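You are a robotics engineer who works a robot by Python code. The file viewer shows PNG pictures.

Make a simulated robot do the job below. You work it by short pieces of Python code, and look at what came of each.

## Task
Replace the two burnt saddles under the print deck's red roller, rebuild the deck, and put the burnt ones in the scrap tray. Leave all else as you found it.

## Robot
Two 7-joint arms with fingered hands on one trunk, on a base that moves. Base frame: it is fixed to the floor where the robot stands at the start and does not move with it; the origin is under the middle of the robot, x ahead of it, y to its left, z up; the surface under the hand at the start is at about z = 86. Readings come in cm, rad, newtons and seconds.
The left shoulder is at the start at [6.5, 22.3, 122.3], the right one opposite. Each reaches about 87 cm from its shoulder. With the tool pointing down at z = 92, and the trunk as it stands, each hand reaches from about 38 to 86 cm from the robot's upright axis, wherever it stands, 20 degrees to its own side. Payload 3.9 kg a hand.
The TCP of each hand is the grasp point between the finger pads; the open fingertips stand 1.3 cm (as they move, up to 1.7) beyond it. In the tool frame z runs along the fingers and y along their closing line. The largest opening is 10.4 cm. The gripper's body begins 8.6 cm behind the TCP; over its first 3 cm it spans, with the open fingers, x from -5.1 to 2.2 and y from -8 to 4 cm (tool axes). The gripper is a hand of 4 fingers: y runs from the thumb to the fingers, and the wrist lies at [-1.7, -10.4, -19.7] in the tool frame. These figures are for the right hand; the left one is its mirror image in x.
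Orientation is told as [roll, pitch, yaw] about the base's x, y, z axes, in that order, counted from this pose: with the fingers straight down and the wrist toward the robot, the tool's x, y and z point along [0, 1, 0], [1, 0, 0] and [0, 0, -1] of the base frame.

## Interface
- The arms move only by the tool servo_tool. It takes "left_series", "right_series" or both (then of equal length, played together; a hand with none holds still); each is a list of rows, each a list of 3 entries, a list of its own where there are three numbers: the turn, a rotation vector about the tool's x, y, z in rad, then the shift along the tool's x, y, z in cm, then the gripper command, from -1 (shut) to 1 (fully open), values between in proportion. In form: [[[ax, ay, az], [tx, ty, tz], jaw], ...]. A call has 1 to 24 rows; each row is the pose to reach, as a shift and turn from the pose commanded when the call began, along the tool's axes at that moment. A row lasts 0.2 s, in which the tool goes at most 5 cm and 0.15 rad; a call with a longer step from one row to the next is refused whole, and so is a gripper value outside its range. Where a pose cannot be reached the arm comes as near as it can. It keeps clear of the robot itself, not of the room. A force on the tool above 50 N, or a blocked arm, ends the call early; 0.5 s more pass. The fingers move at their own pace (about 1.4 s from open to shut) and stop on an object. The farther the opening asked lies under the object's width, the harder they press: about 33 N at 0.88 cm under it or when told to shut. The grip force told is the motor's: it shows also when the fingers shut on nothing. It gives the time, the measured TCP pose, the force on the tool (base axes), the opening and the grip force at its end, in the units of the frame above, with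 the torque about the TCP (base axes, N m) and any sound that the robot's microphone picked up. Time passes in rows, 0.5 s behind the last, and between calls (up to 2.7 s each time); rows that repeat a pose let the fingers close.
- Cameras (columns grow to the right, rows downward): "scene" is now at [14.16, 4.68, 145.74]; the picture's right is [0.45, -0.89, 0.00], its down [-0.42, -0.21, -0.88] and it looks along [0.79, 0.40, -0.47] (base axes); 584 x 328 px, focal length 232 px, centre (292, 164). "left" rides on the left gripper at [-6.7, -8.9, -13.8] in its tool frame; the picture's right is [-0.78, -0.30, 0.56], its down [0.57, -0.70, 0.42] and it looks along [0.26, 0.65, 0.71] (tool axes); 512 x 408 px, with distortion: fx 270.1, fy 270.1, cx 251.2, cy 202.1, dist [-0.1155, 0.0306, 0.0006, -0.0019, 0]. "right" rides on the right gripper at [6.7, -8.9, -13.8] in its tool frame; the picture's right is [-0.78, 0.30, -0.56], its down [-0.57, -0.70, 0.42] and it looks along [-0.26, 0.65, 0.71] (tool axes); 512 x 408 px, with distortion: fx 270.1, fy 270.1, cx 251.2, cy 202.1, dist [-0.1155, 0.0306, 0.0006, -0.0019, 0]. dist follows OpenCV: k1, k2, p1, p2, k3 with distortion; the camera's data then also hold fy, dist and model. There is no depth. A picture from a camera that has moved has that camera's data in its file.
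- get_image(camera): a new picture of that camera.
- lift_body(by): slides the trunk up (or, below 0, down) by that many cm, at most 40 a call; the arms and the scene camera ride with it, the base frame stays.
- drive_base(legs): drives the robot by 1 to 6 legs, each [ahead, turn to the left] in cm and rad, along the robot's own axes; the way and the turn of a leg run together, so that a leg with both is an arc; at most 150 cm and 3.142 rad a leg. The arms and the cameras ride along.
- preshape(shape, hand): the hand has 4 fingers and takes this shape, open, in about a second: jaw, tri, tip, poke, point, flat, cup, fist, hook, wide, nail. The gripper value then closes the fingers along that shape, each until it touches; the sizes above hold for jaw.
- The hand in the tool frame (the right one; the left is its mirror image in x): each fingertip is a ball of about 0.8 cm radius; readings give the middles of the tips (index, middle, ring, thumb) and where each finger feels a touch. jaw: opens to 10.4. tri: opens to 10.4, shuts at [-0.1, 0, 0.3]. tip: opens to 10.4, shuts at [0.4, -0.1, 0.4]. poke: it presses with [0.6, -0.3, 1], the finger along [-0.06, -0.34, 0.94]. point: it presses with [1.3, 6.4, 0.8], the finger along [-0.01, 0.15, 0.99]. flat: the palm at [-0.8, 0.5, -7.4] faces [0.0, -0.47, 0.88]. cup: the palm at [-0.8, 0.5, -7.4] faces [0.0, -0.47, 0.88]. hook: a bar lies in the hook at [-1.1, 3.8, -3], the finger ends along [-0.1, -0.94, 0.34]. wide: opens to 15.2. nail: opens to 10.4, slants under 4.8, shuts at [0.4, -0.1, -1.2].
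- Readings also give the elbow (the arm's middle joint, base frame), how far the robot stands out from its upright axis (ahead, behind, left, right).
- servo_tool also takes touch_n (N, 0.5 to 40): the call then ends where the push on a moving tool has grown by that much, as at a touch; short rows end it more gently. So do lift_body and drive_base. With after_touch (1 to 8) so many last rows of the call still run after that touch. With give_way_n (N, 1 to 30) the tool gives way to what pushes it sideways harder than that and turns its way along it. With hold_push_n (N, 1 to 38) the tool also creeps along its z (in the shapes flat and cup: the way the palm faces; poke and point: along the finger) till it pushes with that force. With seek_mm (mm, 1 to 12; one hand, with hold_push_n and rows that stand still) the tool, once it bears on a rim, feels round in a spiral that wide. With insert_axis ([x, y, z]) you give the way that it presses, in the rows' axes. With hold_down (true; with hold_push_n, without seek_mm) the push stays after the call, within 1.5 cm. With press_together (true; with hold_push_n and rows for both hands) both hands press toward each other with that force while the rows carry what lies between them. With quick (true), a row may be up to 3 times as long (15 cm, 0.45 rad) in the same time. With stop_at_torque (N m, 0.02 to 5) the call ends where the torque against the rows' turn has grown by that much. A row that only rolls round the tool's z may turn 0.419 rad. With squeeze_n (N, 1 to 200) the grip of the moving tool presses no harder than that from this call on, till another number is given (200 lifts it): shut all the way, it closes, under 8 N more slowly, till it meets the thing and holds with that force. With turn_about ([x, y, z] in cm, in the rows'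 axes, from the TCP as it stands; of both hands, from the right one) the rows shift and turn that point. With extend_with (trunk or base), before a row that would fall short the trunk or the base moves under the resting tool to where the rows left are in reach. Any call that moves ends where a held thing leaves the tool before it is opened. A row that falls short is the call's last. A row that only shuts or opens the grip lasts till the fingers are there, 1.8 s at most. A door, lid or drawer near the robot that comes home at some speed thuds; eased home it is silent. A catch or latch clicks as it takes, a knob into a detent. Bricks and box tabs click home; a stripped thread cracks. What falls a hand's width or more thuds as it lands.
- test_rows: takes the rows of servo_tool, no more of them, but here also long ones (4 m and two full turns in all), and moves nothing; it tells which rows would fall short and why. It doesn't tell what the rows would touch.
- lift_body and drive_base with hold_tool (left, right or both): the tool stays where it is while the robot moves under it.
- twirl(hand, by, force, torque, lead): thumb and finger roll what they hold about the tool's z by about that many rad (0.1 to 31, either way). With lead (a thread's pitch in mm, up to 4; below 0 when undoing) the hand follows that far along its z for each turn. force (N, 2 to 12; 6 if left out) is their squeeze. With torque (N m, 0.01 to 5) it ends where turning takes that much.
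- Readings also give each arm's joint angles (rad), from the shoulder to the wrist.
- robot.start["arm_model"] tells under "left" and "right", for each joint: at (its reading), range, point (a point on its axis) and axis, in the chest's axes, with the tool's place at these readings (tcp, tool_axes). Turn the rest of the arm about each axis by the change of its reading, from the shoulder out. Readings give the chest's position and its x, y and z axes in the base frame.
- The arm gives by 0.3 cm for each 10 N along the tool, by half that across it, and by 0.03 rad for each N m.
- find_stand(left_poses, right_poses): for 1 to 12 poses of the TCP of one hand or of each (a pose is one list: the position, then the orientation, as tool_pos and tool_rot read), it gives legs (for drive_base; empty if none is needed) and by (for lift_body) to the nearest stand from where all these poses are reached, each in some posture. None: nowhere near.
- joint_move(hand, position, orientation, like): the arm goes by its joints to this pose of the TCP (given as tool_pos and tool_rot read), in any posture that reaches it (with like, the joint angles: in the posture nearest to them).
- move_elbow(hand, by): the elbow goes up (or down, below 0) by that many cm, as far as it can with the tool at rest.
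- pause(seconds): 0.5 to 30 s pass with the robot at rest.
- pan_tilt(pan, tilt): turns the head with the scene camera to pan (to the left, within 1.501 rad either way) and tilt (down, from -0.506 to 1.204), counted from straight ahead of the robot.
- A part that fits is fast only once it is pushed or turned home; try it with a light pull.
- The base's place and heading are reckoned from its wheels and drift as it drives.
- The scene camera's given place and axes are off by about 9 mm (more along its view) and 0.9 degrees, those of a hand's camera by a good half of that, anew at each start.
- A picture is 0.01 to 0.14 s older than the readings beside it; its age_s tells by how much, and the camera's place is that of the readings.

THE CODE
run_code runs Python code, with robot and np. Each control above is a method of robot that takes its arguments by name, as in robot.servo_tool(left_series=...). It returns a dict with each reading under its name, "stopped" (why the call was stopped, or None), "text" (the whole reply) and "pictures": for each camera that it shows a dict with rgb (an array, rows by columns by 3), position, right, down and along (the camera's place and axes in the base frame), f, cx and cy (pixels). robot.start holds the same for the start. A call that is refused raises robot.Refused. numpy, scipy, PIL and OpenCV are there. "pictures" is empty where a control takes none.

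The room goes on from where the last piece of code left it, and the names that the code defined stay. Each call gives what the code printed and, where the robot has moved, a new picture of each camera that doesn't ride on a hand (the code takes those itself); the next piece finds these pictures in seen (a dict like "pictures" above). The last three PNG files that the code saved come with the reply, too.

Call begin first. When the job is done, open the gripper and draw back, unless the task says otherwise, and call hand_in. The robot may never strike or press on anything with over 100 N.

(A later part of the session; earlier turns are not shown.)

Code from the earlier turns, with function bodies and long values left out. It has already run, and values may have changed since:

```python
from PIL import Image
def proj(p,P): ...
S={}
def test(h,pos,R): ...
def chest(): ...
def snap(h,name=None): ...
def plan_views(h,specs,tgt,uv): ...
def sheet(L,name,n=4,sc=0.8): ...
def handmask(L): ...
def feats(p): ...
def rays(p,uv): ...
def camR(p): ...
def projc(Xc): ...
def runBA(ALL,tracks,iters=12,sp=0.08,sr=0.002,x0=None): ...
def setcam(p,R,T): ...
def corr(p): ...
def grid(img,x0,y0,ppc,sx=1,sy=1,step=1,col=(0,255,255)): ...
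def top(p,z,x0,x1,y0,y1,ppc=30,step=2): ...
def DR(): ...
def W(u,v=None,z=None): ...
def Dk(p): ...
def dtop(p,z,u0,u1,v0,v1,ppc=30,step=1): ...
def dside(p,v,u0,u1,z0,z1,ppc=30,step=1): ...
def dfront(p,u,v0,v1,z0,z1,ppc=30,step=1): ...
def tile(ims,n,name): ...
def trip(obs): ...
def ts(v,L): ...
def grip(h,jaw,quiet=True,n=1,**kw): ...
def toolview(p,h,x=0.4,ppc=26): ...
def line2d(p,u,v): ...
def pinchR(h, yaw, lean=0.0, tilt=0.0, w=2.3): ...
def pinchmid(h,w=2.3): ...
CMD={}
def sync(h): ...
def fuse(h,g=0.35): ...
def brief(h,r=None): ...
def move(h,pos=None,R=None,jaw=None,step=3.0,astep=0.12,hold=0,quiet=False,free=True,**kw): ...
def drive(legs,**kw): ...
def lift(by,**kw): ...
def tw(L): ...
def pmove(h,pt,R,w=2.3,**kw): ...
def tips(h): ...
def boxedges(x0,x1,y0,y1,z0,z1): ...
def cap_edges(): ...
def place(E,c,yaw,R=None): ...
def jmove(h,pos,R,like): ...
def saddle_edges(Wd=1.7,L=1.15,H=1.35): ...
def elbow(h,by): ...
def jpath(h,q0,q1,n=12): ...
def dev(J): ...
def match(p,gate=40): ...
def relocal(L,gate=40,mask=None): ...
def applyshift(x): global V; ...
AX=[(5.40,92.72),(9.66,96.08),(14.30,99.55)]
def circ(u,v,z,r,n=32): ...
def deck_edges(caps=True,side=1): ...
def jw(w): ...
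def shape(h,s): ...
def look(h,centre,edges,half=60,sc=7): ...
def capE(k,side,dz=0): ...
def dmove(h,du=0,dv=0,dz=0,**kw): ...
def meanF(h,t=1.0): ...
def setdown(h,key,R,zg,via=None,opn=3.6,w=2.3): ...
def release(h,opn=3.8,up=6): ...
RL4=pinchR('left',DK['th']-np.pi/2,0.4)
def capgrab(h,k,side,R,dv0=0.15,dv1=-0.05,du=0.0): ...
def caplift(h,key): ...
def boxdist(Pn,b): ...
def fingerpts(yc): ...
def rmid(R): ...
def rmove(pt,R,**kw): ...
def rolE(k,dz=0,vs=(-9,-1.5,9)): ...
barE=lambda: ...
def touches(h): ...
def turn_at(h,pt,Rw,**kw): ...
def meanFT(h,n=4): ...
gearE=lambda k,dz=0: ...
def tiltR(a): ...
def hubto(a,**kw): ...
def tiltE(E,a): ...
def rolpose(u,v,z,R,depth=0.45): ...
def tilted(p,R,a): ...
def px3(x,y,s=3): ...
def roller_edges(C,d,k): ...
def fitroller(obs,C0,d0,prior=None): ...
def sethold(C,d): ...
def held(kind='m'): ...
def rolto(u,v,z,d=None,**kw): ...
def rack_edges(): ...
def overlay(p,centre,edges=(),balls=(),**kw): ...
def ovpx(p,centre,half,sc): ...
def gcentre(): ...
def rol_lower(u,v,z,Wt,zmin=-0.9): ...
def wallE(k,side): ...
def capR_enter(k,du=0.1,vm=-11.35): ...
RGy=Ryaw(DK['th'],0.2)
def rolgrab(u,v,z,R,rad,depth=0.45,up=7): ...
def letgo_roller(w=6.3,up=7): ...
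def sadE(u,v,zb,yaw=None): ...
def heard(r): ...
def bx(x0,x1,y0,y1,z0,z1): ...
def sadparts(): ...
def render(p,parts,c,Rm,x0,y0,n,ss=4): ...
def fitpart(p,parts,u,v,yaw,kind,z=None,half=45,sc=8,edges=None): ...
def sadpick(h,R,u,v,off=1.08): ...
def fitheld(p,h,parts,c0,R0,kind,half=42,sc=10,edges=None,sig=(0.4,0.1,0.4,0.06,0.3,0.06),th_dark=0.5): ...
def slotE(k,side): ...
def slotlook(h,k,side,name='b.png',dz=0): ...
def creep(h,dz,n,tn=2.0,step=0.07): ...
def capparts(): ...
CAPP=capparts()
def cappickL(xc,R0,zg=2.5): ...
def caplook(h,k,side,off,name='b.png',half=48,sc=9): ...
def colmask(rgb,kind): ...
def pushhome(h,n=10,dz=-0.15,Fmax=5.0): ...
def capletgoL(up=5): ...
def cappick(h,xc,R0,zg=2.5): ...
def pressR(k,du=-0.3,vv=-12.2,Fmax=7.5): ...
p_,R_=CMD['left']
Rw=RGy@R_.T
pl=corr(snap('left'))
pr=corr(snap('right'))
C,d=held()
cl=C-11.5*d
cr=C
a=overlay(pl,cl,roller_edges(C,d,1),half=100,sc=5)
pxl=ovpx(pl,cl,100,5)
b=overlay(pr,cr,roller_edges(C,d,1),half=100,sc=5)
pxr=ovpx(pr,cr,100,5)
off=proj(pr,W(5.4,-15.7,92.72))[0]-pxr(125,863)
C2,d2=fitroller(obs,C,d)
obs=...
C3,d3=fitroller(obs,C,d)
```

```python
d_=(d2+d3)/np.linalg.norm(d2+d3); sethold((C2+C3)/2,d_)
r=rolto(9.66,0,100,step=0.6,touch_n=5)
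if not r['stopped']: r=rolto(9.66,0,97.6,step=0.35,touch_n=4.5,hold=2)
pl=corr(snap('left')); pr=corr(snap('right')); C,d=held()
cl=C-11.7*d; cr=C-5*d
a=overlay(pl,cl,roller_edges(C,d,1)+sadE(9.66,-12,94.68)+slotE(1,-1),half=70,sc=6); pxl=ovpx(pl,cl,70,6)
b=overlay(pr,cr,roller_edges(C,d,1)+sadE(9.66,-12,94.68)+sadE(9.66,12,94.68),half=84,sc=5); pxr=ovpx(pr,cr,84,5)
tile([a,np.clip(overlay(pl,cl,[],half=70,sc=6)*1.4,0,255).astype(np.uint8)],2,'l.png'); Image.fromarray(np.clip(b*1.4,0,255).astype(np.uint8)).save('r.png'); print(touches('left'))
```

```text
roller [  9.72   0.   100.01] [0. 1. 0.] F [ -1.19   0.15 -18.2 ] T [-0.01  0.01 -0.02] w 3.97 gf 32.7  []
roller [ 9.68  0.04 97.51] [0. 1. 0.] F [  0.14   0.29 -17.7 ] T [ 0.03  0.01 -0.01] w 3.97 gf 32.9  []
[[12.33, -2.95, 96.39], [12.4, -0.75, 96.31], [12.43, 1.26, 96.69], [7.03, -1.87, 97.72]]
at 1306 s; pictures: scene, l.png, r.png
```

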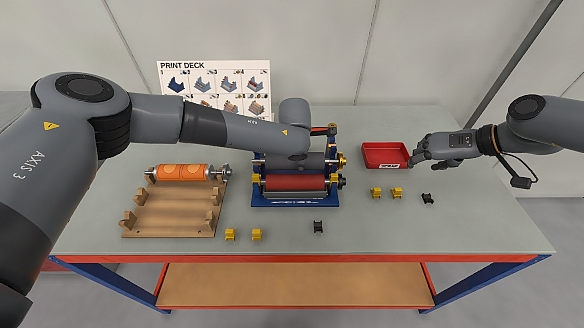

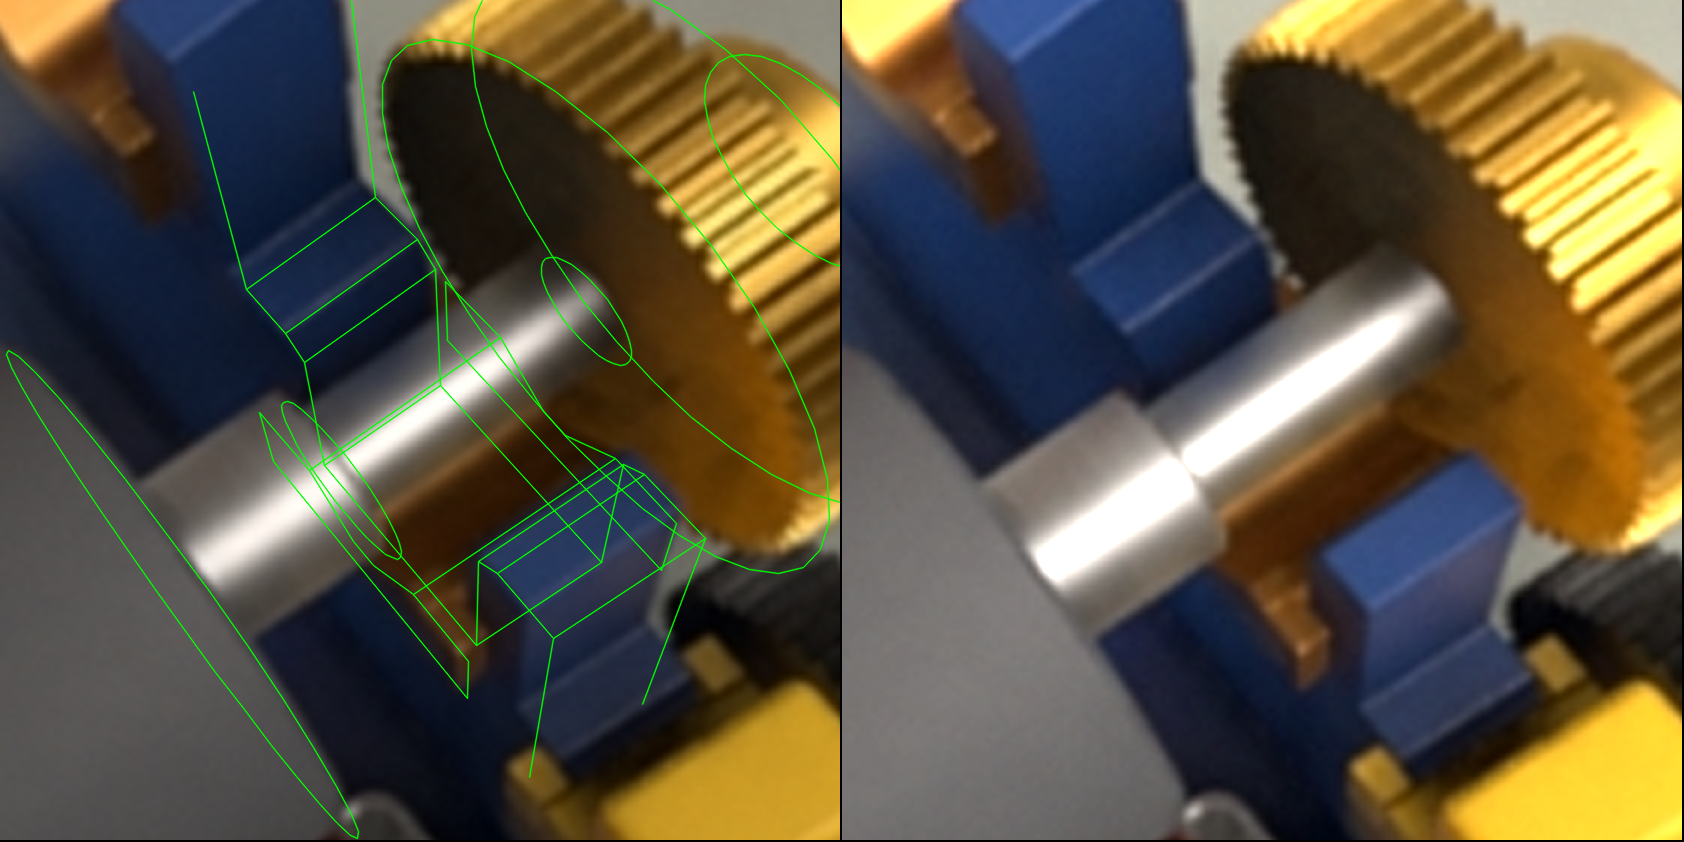

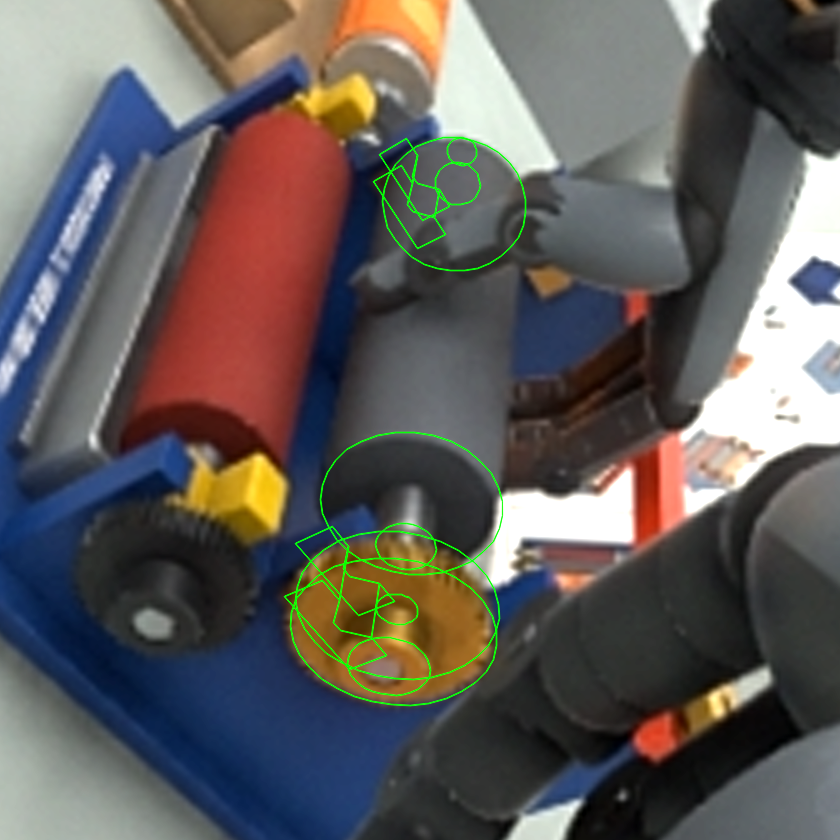

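```python
r=rolto(9.68,-0.1,96.75,step=0.15,touch_n=4.5)
if not r['stopped']:
    r=rolto(9.68,-0.1,95.9,step=0.08,touch_n=6)
print(meanFT('left',2),Dk(held()[0]),Dk(held('c')[0]),touches('left'))
def rollook(k):
    u,z=AX[k]; pl=corr(snap('left')); pr=corr(snap('right')); C=W(u,0,z); d=DR()[:,1]
    cl=C-11.7*d; cr=C-8*d
    a=overlay(pl,cl,roller_edges(C,d,k)+sadE(u,-12,z-1.4),half=70,sc=6)
    b=overlay(pr,cr,roller_edges(C,d,k),half=84,sc=5)
    tile([a,np.clip(overlay(pl,cl,[],half=70,sc=6)*1.4,0,255).astype(np.uint8)],2,'l.png'); Image.fromarray(np.clip(b*1.4,0,255).astype(np.uint8)).save('r.png')
rollook(1)
```

```text
roller [ 9.75 -0.05 96.69] [0. 1. 0.] F [ -0.48   0.16 -18.  ] T [0.   0.03 0.01] w 3.97 gf 33.3  []
roller [ 9.84 -0.1  96.09] [0. 1. 0.] F [ -0.79   0.91 -15.6 ] T [-0.02  0.02 -0.01] w 3.97 gf 32.9  []
(array([ -0.66,   0.5 , -15.38]), array([-3.7, -1.5, -1.5])) [ 9.84 -0.1  96.09] [ 9.68 -0.1  95.9 ] [[12.51, -3.07, 94.99], [12.6, -0.94, 94.92], [12.58, 1.14, 95.32], [7.14, -1.98, 96.26]]
at 1312 s; pictures: scene, l.png, r.png
```

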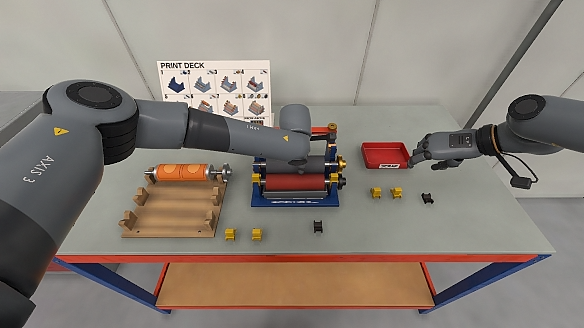

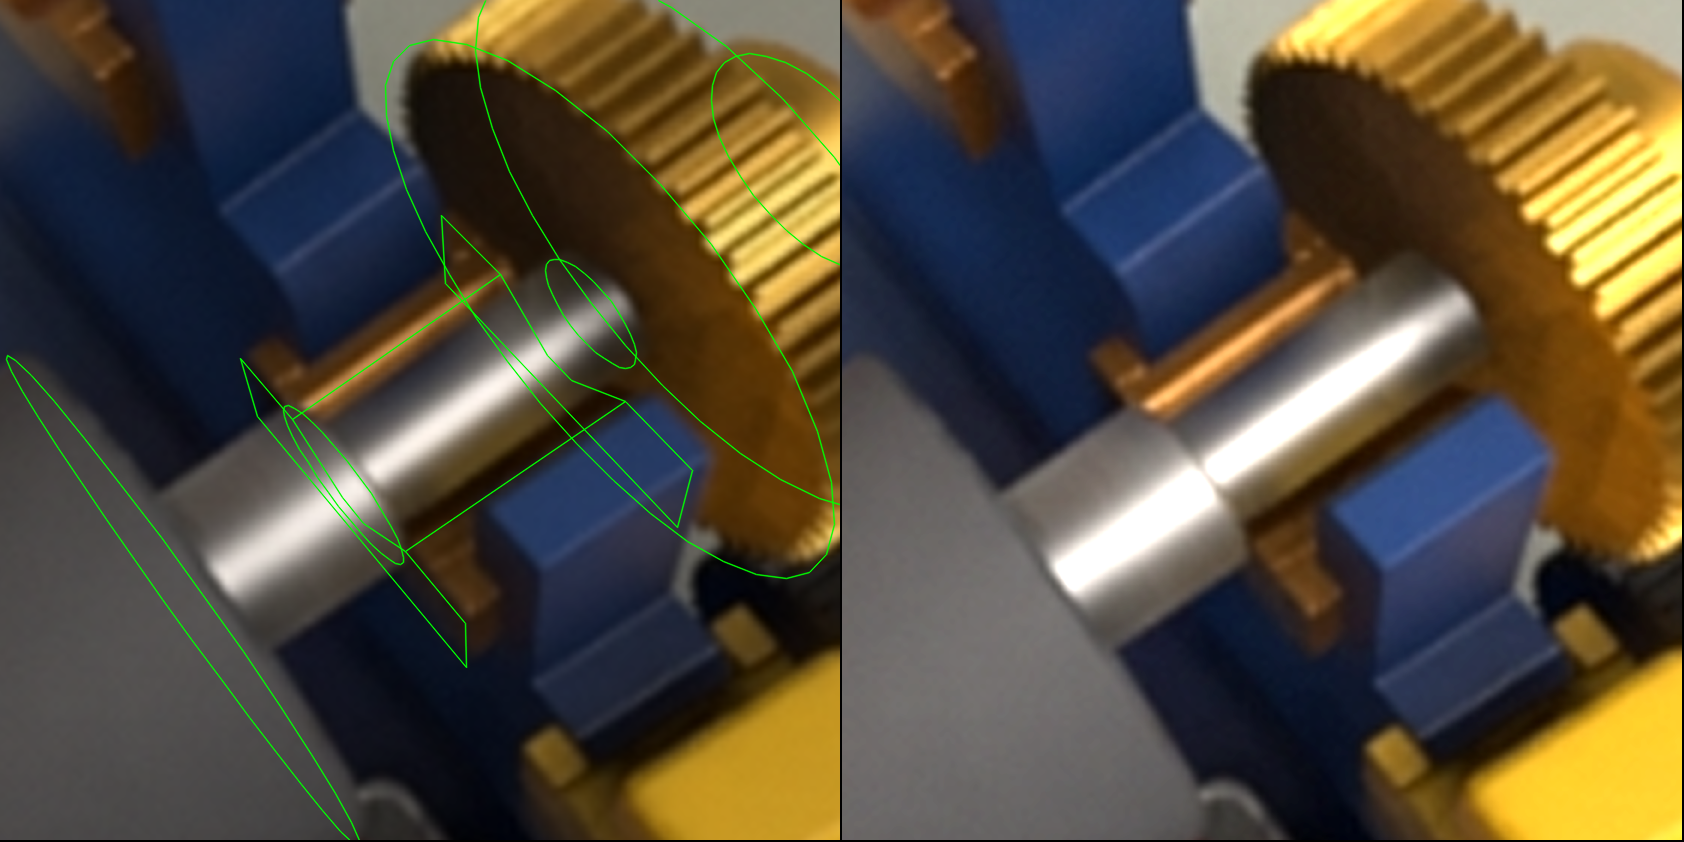

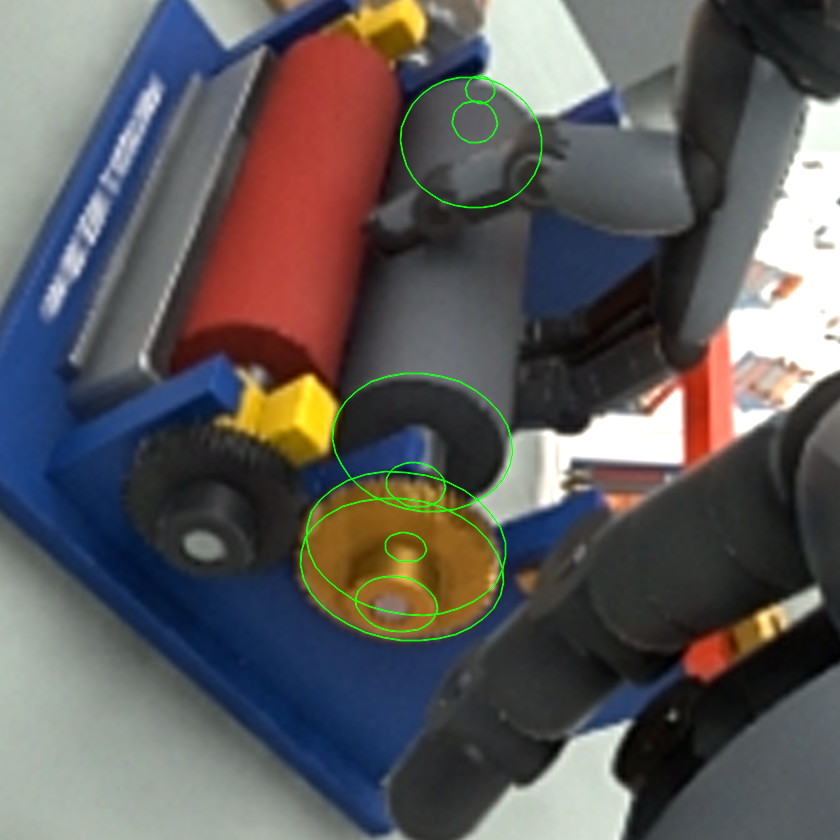

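```python
for i in range(7):
    F,T=meanFT('left',1); print(F,T,Dk(held()[0]),touches('left')[3])
    if F[2]>-1.5: break
    dmove('left',du=float(np.clip(F[0]*0.015,-.05,.05)),dv=float(np.clip(F[1]*0.015,-.05,.05)),dz=max(-0.2,F[2]*0.03),step=0.1,free=False,quiet=True)
rollook(1)
```

```text
[ -0.65   0.19 -15.09] [-3.4 -2.6  1. ] [ 9.84 -0.1  96.09] [7.26, -1.93, 96.25]
[ -0.25   0.7  -10.98] [ 1.7 -2.2  0. ] [ 9.84 -0.11 96.06] [7.24, -2.05, 96.25]
[ 0.74  0.59 -5.13] [ 1.  -0.1 -5. ] [ 9.84 -0.11 96.04] [7.13, -1.92, 96.17]
[ 1.97 -0.99 -0.24] [0. 0. 0.] [ 9.77 -0.03 95.92] [7.11, -1.87, 96.11]
at 1318 s; pictures: scene, l.png, r.png
```

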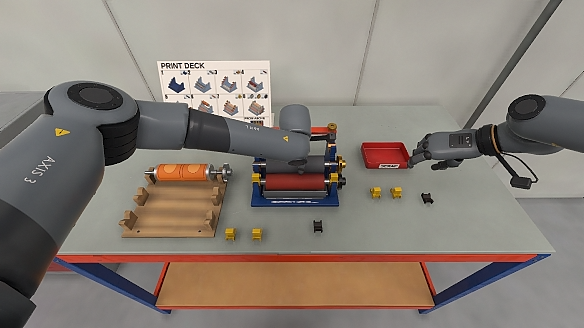

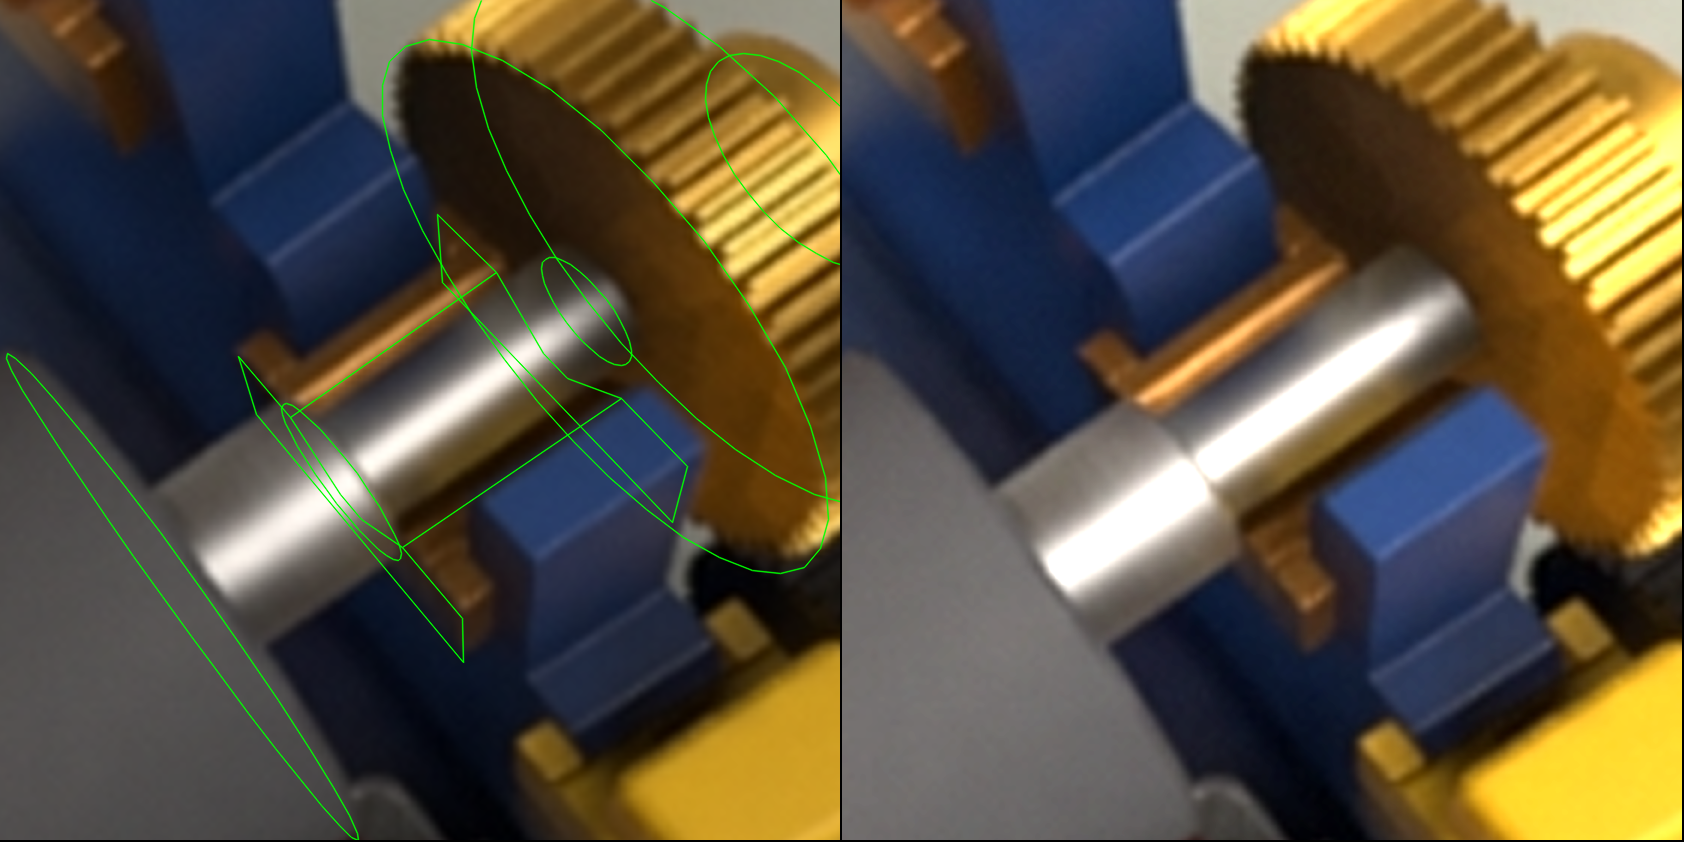

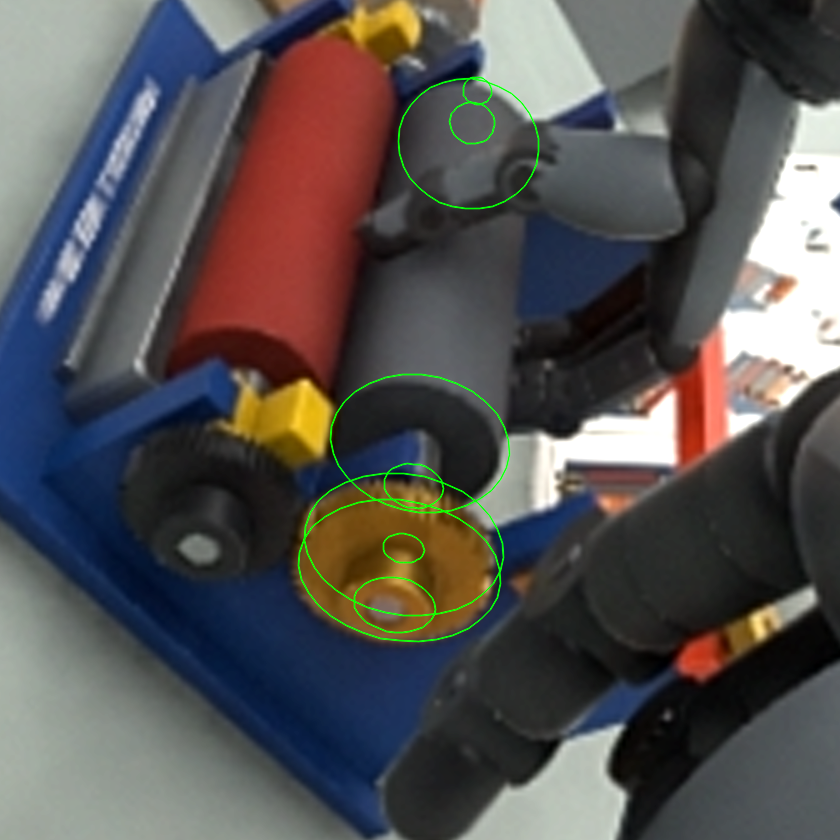

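```python
dmove('left',du=0.05,dz=0.1,step=0.1,free=False,quiet=True)
r=letgo_roller(w=6.0,up=7); print(heard(r))
dmove('left',du=-7,dv=8,dz=3,step=2.5,quiet=True)
shape('left','tip'); sync('left'); grip('left',jw(3.0),n=4)
print(test('left',W(7,13,104)-RL4@pinchmid('left',2.3),RL4))
pmove('left',W(6,13,105),RL4,step=2.5,quiet=True)
pmove('left',W(8.4,12.5,102.5),RL4,step=1.5,touch_n=3,hold=1)
p=corr(snap('left')); c=W(9.66,12,96.08)
a=overlay(p,c,roller_edges(W(9.66,0,96.08),DR()[:,1],1)+sadE(9.66,12,94.66),half=45,sc=9); b=np.clip(overlay(p,c,[],half=45,sc=9)*1.4,0,255).astype(np.uint8)
tile([a,b],2,'l.png')
pmove('left',W(-9.5,11.1,101),RL4,step=2.5,quiet=True)
pmove('left',W(-9.5,11.1,93.5),RL4,step=1.5,touch_n=3,hold=1)
p=corr(snap('left')); xc,im=fitpart(p,CAPP,-9.5,11.1,0,'yellow',edges=cap_edges(),half=50); Image.fromarray(im).save('a.png')
```

```text
L deck [  9.78  -2.52 102.31] F [-0.23  0.53  0.2 ] T [0.   0.01 0.02] w 6.02 gf 0.0 stop None
[]
every row is in reach
left fingertips at the last pose, as now bent (base frame): [[64.9, 66.3, 104.0], [63.9, 69.1, 109.2], [65.1, 70.1, 110.6], [64.1, 71.0, 104.1]]
L deck [  8.24  12.35 102.69] F [-0.51  0.77 -0.8 ] T [ 0.01  0.02 -0.02] w 2.9 gf 0.0 stop None
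L deck [-9.56 11.32 93.61] F [-0.72 -0.92  0.1 ] T [-0.03  0.01  0.02] w 2.9 gf 0.1 stop None
fit [-9.32 11.02 -0.01] err 0.044
at 1343 s; pictures: scene, l.png, a.png
```

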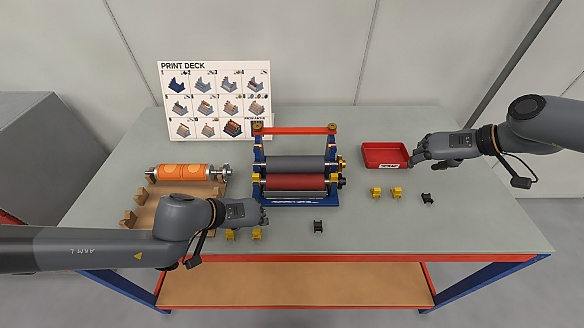

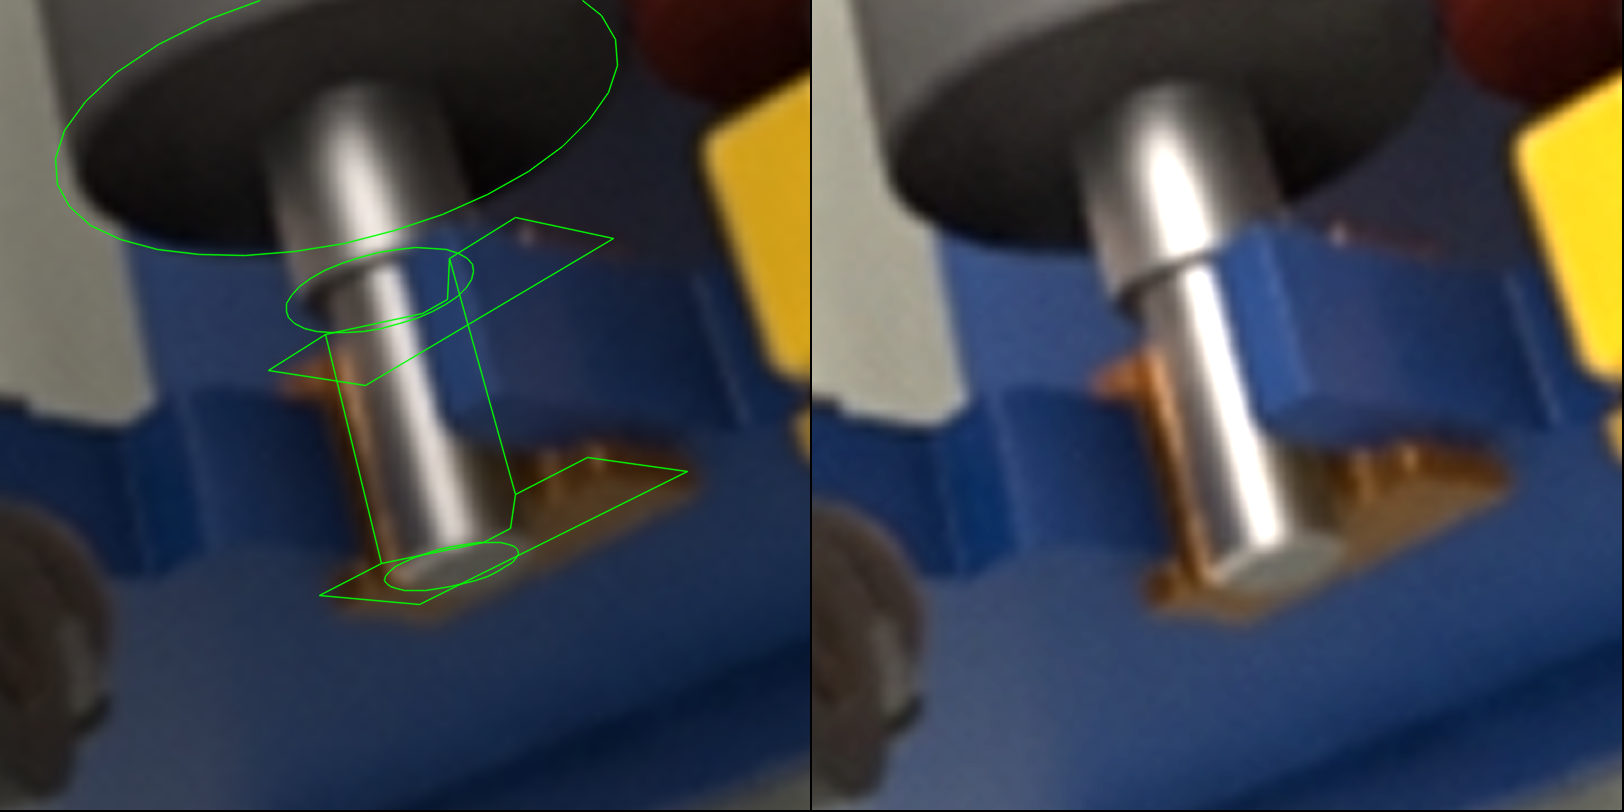

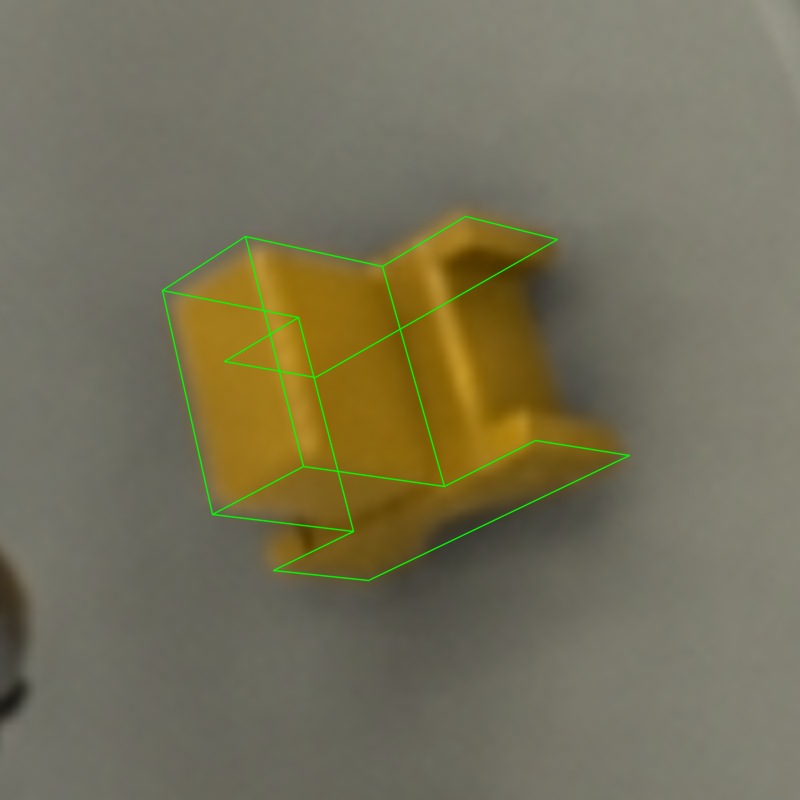

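```python
xc=np.array([-9.42,11.05,-0.005])
def capinL(k,R,vv=11.9,du=0.04):
    u,z=AX[k]
    pmove('left',W(u-1.5,vv,z+7),R,step=1.8,quiet=True)
    r=pmove('left',W(u+du,vv,z+4.35),R,step=0.5,touch_n=3,hold=2)
    if r['stopped']: return False
    for i in range(4):
        if not creep('left',-0.3,1,tn=2.8): return False
        F=np.array(S['left_mean force'])@DR()
        if F[2]>2: return False
        if abs(F[0])>0.8 or abs(F[1])>0.8: dmove('left',du=float(np.clip(F[0]*0.04,-.08,.08)),dv=float(np.clip(F[1]*0.04,-.08,.08)),step=0.1,free=False,quiet=True)
    return True
def pushhome(h,n=10,dz=-0.15,Fmax=6.5):
    for i in range(n):
        r=dmove(h,dz=dz,step=0.05,touch_n=6,hold=3,free=False,quiet=True); hd=heard(r)
        F=meanF(h) if r['stopped'] else np.array(r[h+'_mean force'])@DR()
        print(Dk(CMD[h][0]+CMD[h][1]@pinchmid(h,2.3)),F.round(2),hd)
        if hd: return True
        if F[2]>Fmax: return False
    return False
def capview(h,k,side):
    p=corr(snap(h)); u,z=AX[k]; c=W(u,12*side,z+1.2)
    a=overlay(p,c,capE(k,side),half=48,sc=9); b=overlay(p,c,[],half=48,sc=9)
    tile([a,np.clip(b*1.5,0,255).astype(np.uint8)],2,'b.png')
if cappick('left',xc,RL4,2.5) and S['left_grip_width']>1.4:
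    dmove('left',dz=12,step=1.5,quiet=True)
    ok=capinL(1,RL4); print(ok)
    if ok: print(pushhome('left',10))
capview('left',1,1)
```

```text
L deck [-9.44 11.15 88.47] F [ 0.19 -0.12 -0.6 ] T [ 0.   -0.04 -0.03] w 2.9 gf 0.1 stop None
L deck [-9.4  10.95 88.43] F [-0.25  0.43 -0.3 ] T [0.   0.01 0.01] w 1.7 gf 7.9 stop None left_mean force: [0.0, 0.09, 0.02] left_touch: [[-0.67, 1.2, 0.44], -, -, [-0.08, -0.96, 0.29]]
[[-9.35  9.37 88.32]
 [-9.27 12.71 88.56]] [[-9.32, 9.73, 88.36], None, None, [-9.29, 11.97, 88.53]]
L deck [-9.44 10.96 89.17] F [ 0.36 -0.35 -0.9 ] T [-0.   -0.03  0.01] w 1.7 gf 7.8 stop None left_mean force: [0.19, -0.35, -0.05] left_touch: [[-0.67, 1.11, 0.4], -, -, [-0.07, -0.96, 0.3]]
L deck [  9.6   11.77 100.43] F [0.22 0.17 0.5 ] T [ 0.01  0.01 -0.02] w 1.62 gf 7.8 stop None left_mean force: [-0.34, 0.65, -0.69] left_touch: [[-0.7, 1.15, 0.4], -, -, [-0.04, -0.97, 0.39]]
[  9.67  11.86 100.13] F [ 0.02 -0.07 -0.26] w 1.83 8.0  []
[ 9.67 11.86 99.83] F [ 0.14 -0.02  0.14] w 1.83 8.1  []
[ 9.74 11.85 99.8 ] F [0.11 0.41 1.27] w 1.77 7.9 STOP []
False
at 1364 s; pictures: scene, b.png
```

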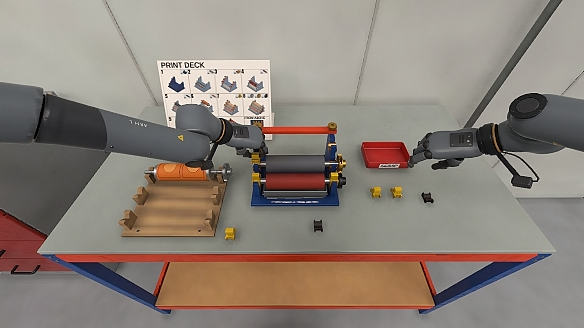

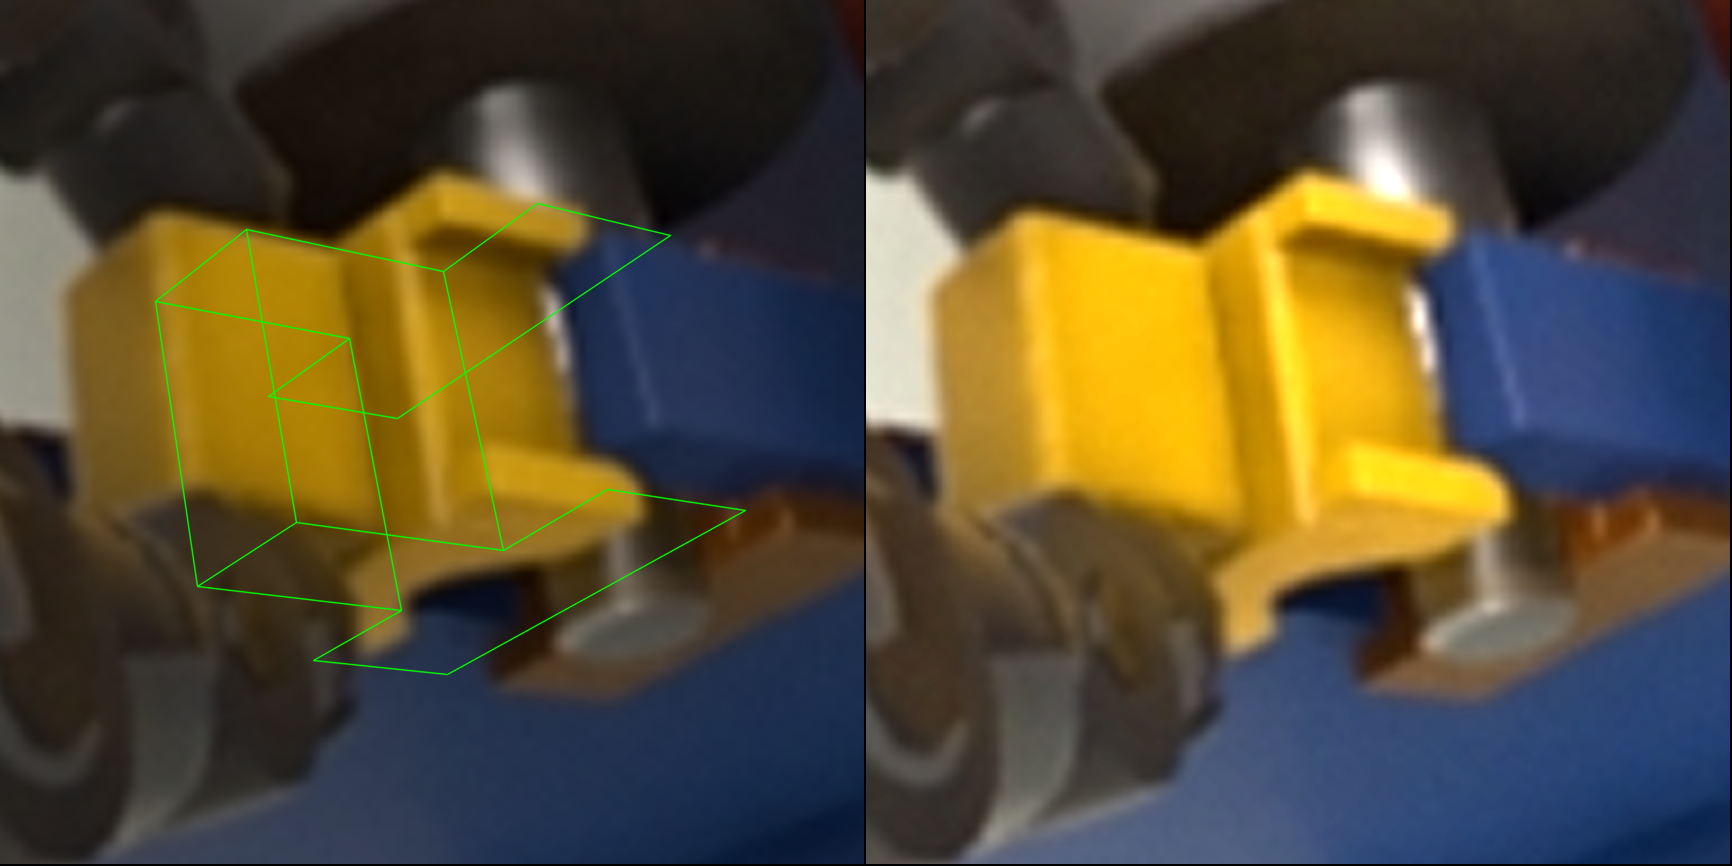

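```python
dmove('left',dz=0.25,step=0.1,free=False,quiet=True)
dmove('left',du=-0.04,dv=0.19,step=0.1,free=False,quiet=True)
def capdown(h,n=4,dz=-0.25):
    for i in range(n):
        if not creep(h,dz,1,tn=2.8): return False
        F=np.array(S[h+'_mean force'])@DR()
        if F[2]>2: return False
        if abs(F[0])>0.8 or abs(F[1])>0.8: dmove(h,du=float(np.clip(F[0]*0.04,-.08,.08)),dv=float(np.clip(F[1]*0.04,-.08,.08)),step=0.1,free=False,quiet=True)
    return True
ok=capdown('left',4); print(ok)
if ok: print(pushhome('left',10))
capview('left',1,1)
```

```text
[ 9.7  12.04 99.8 ] F [0.39 0.32 1.55] w 1.77 8.0  []
[ 9.7  12.04 99.55] F [1.69 0.83 3.69] w 1.81 8.0  []
False
at 1369 s; pictures: scene, b.png
```

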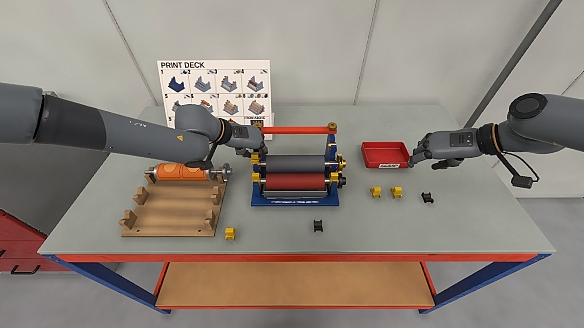

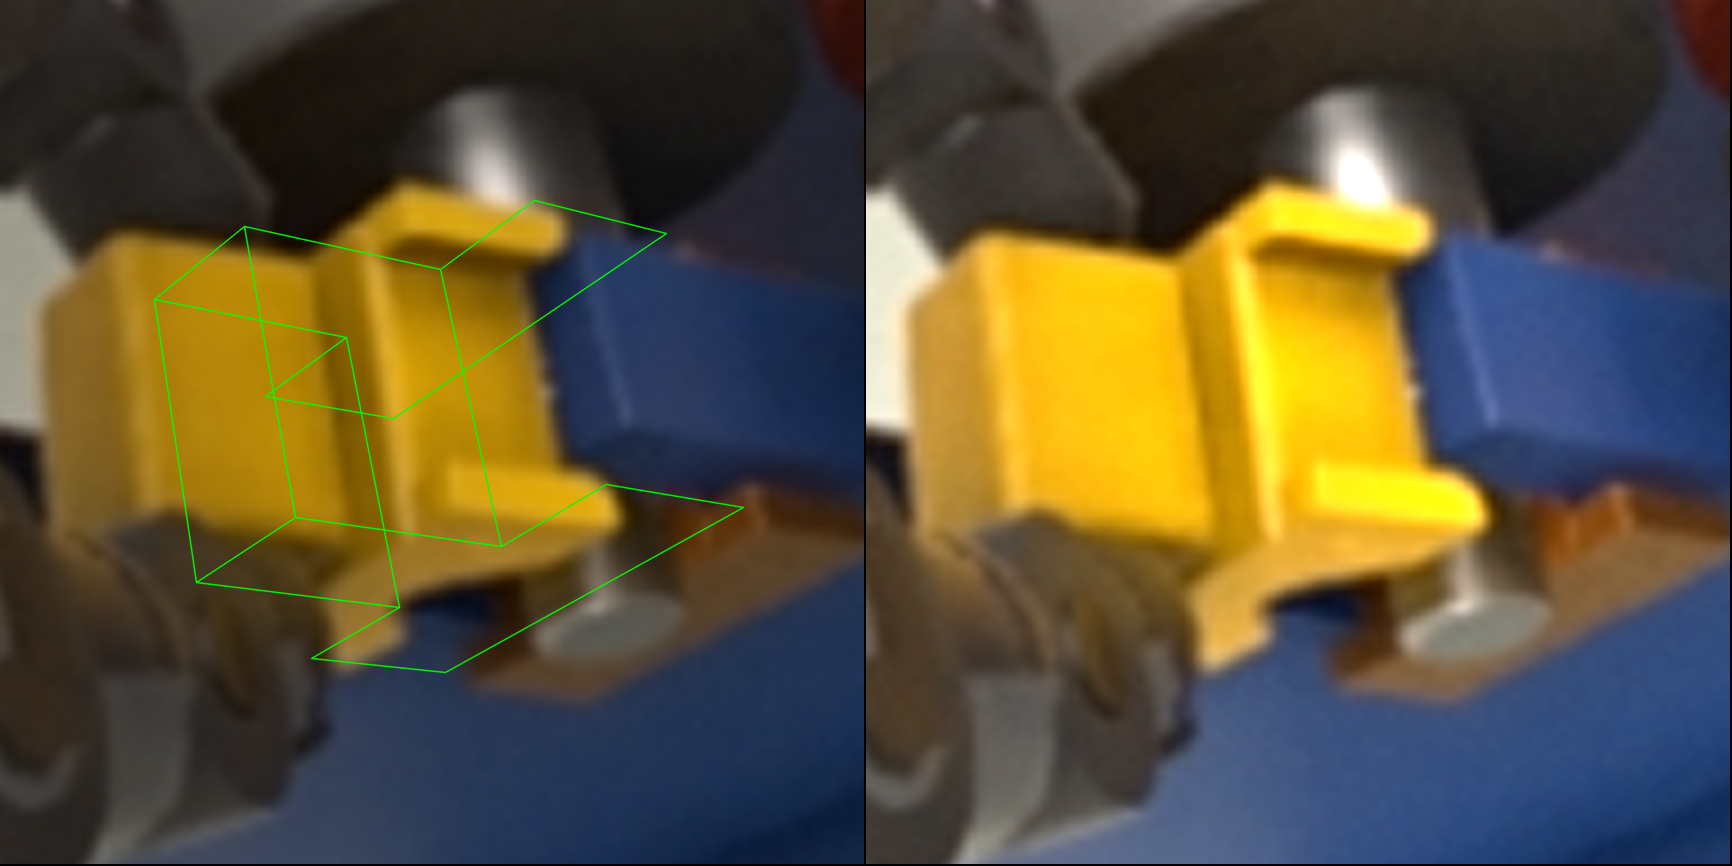

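```python
dmove('left',dz=1.0,step=0.2,free=False,hold=2)
def capparts():
    Pp=[bx(-1.2,1.2,-1.13,1.13,0.65,1.4),bx(-0.6,0.6,-1.07,1.07,1.4,3.15)]
    for s in(-1,1):
        Pp.append(np.array([[s*x,y,z] for x,z in[(0.17,0.66),(0.85,0),(1.2,0),(1.2,0.66)] for y in(-1.13,1.13)]))
        for t in(-1,1): Pp.append(bx(s*1.2,s*1.68,t*0.82,t*1.13,0.03,1.4))
    return Pp
CAPP=capparts()
p=corr(snap('left')); pm=Dk(tips('left')[[0,3]].mean(0)); print(pm)
C,Rm,ov,dbg=fitheld(p,'left',CAPP,W(*(pm+[0,-0.08,-2.5])),DR(),'yellow',half=55,sc=8,edges=cap_edges(),sig=(0.3,0.1,0.3,0.06,0.2,0.06))
tile([ov,dbg],2,'a.png')
Image.fromarray(overlay(p,C+[0,0,0.5],slotE(1,1)+place(cap_edges(),C,0,Rm),half=50,sc=9)).save('b.png')
```

```text
L deck [  9.66  12.04 100.28] F [-0.26  1.14 -1.2 ] T [ 0.02 -0.01  0.03] w 1.81 gf 7.9 stop None left_mean force: [-0.52, 0.0, -0.79] left_touch: [[-0.69, 1.03, 0.44], -, -, [-0.1, -1.16, 0.32]]
[  9.68  12.12 100.24]
held centre [ 9.72 12.04 97.82] rot(u,v,z) [ 0.05 -0.02  0.05] err 0.118
at 1371 s; pictures: scene, a.png, b.png
```

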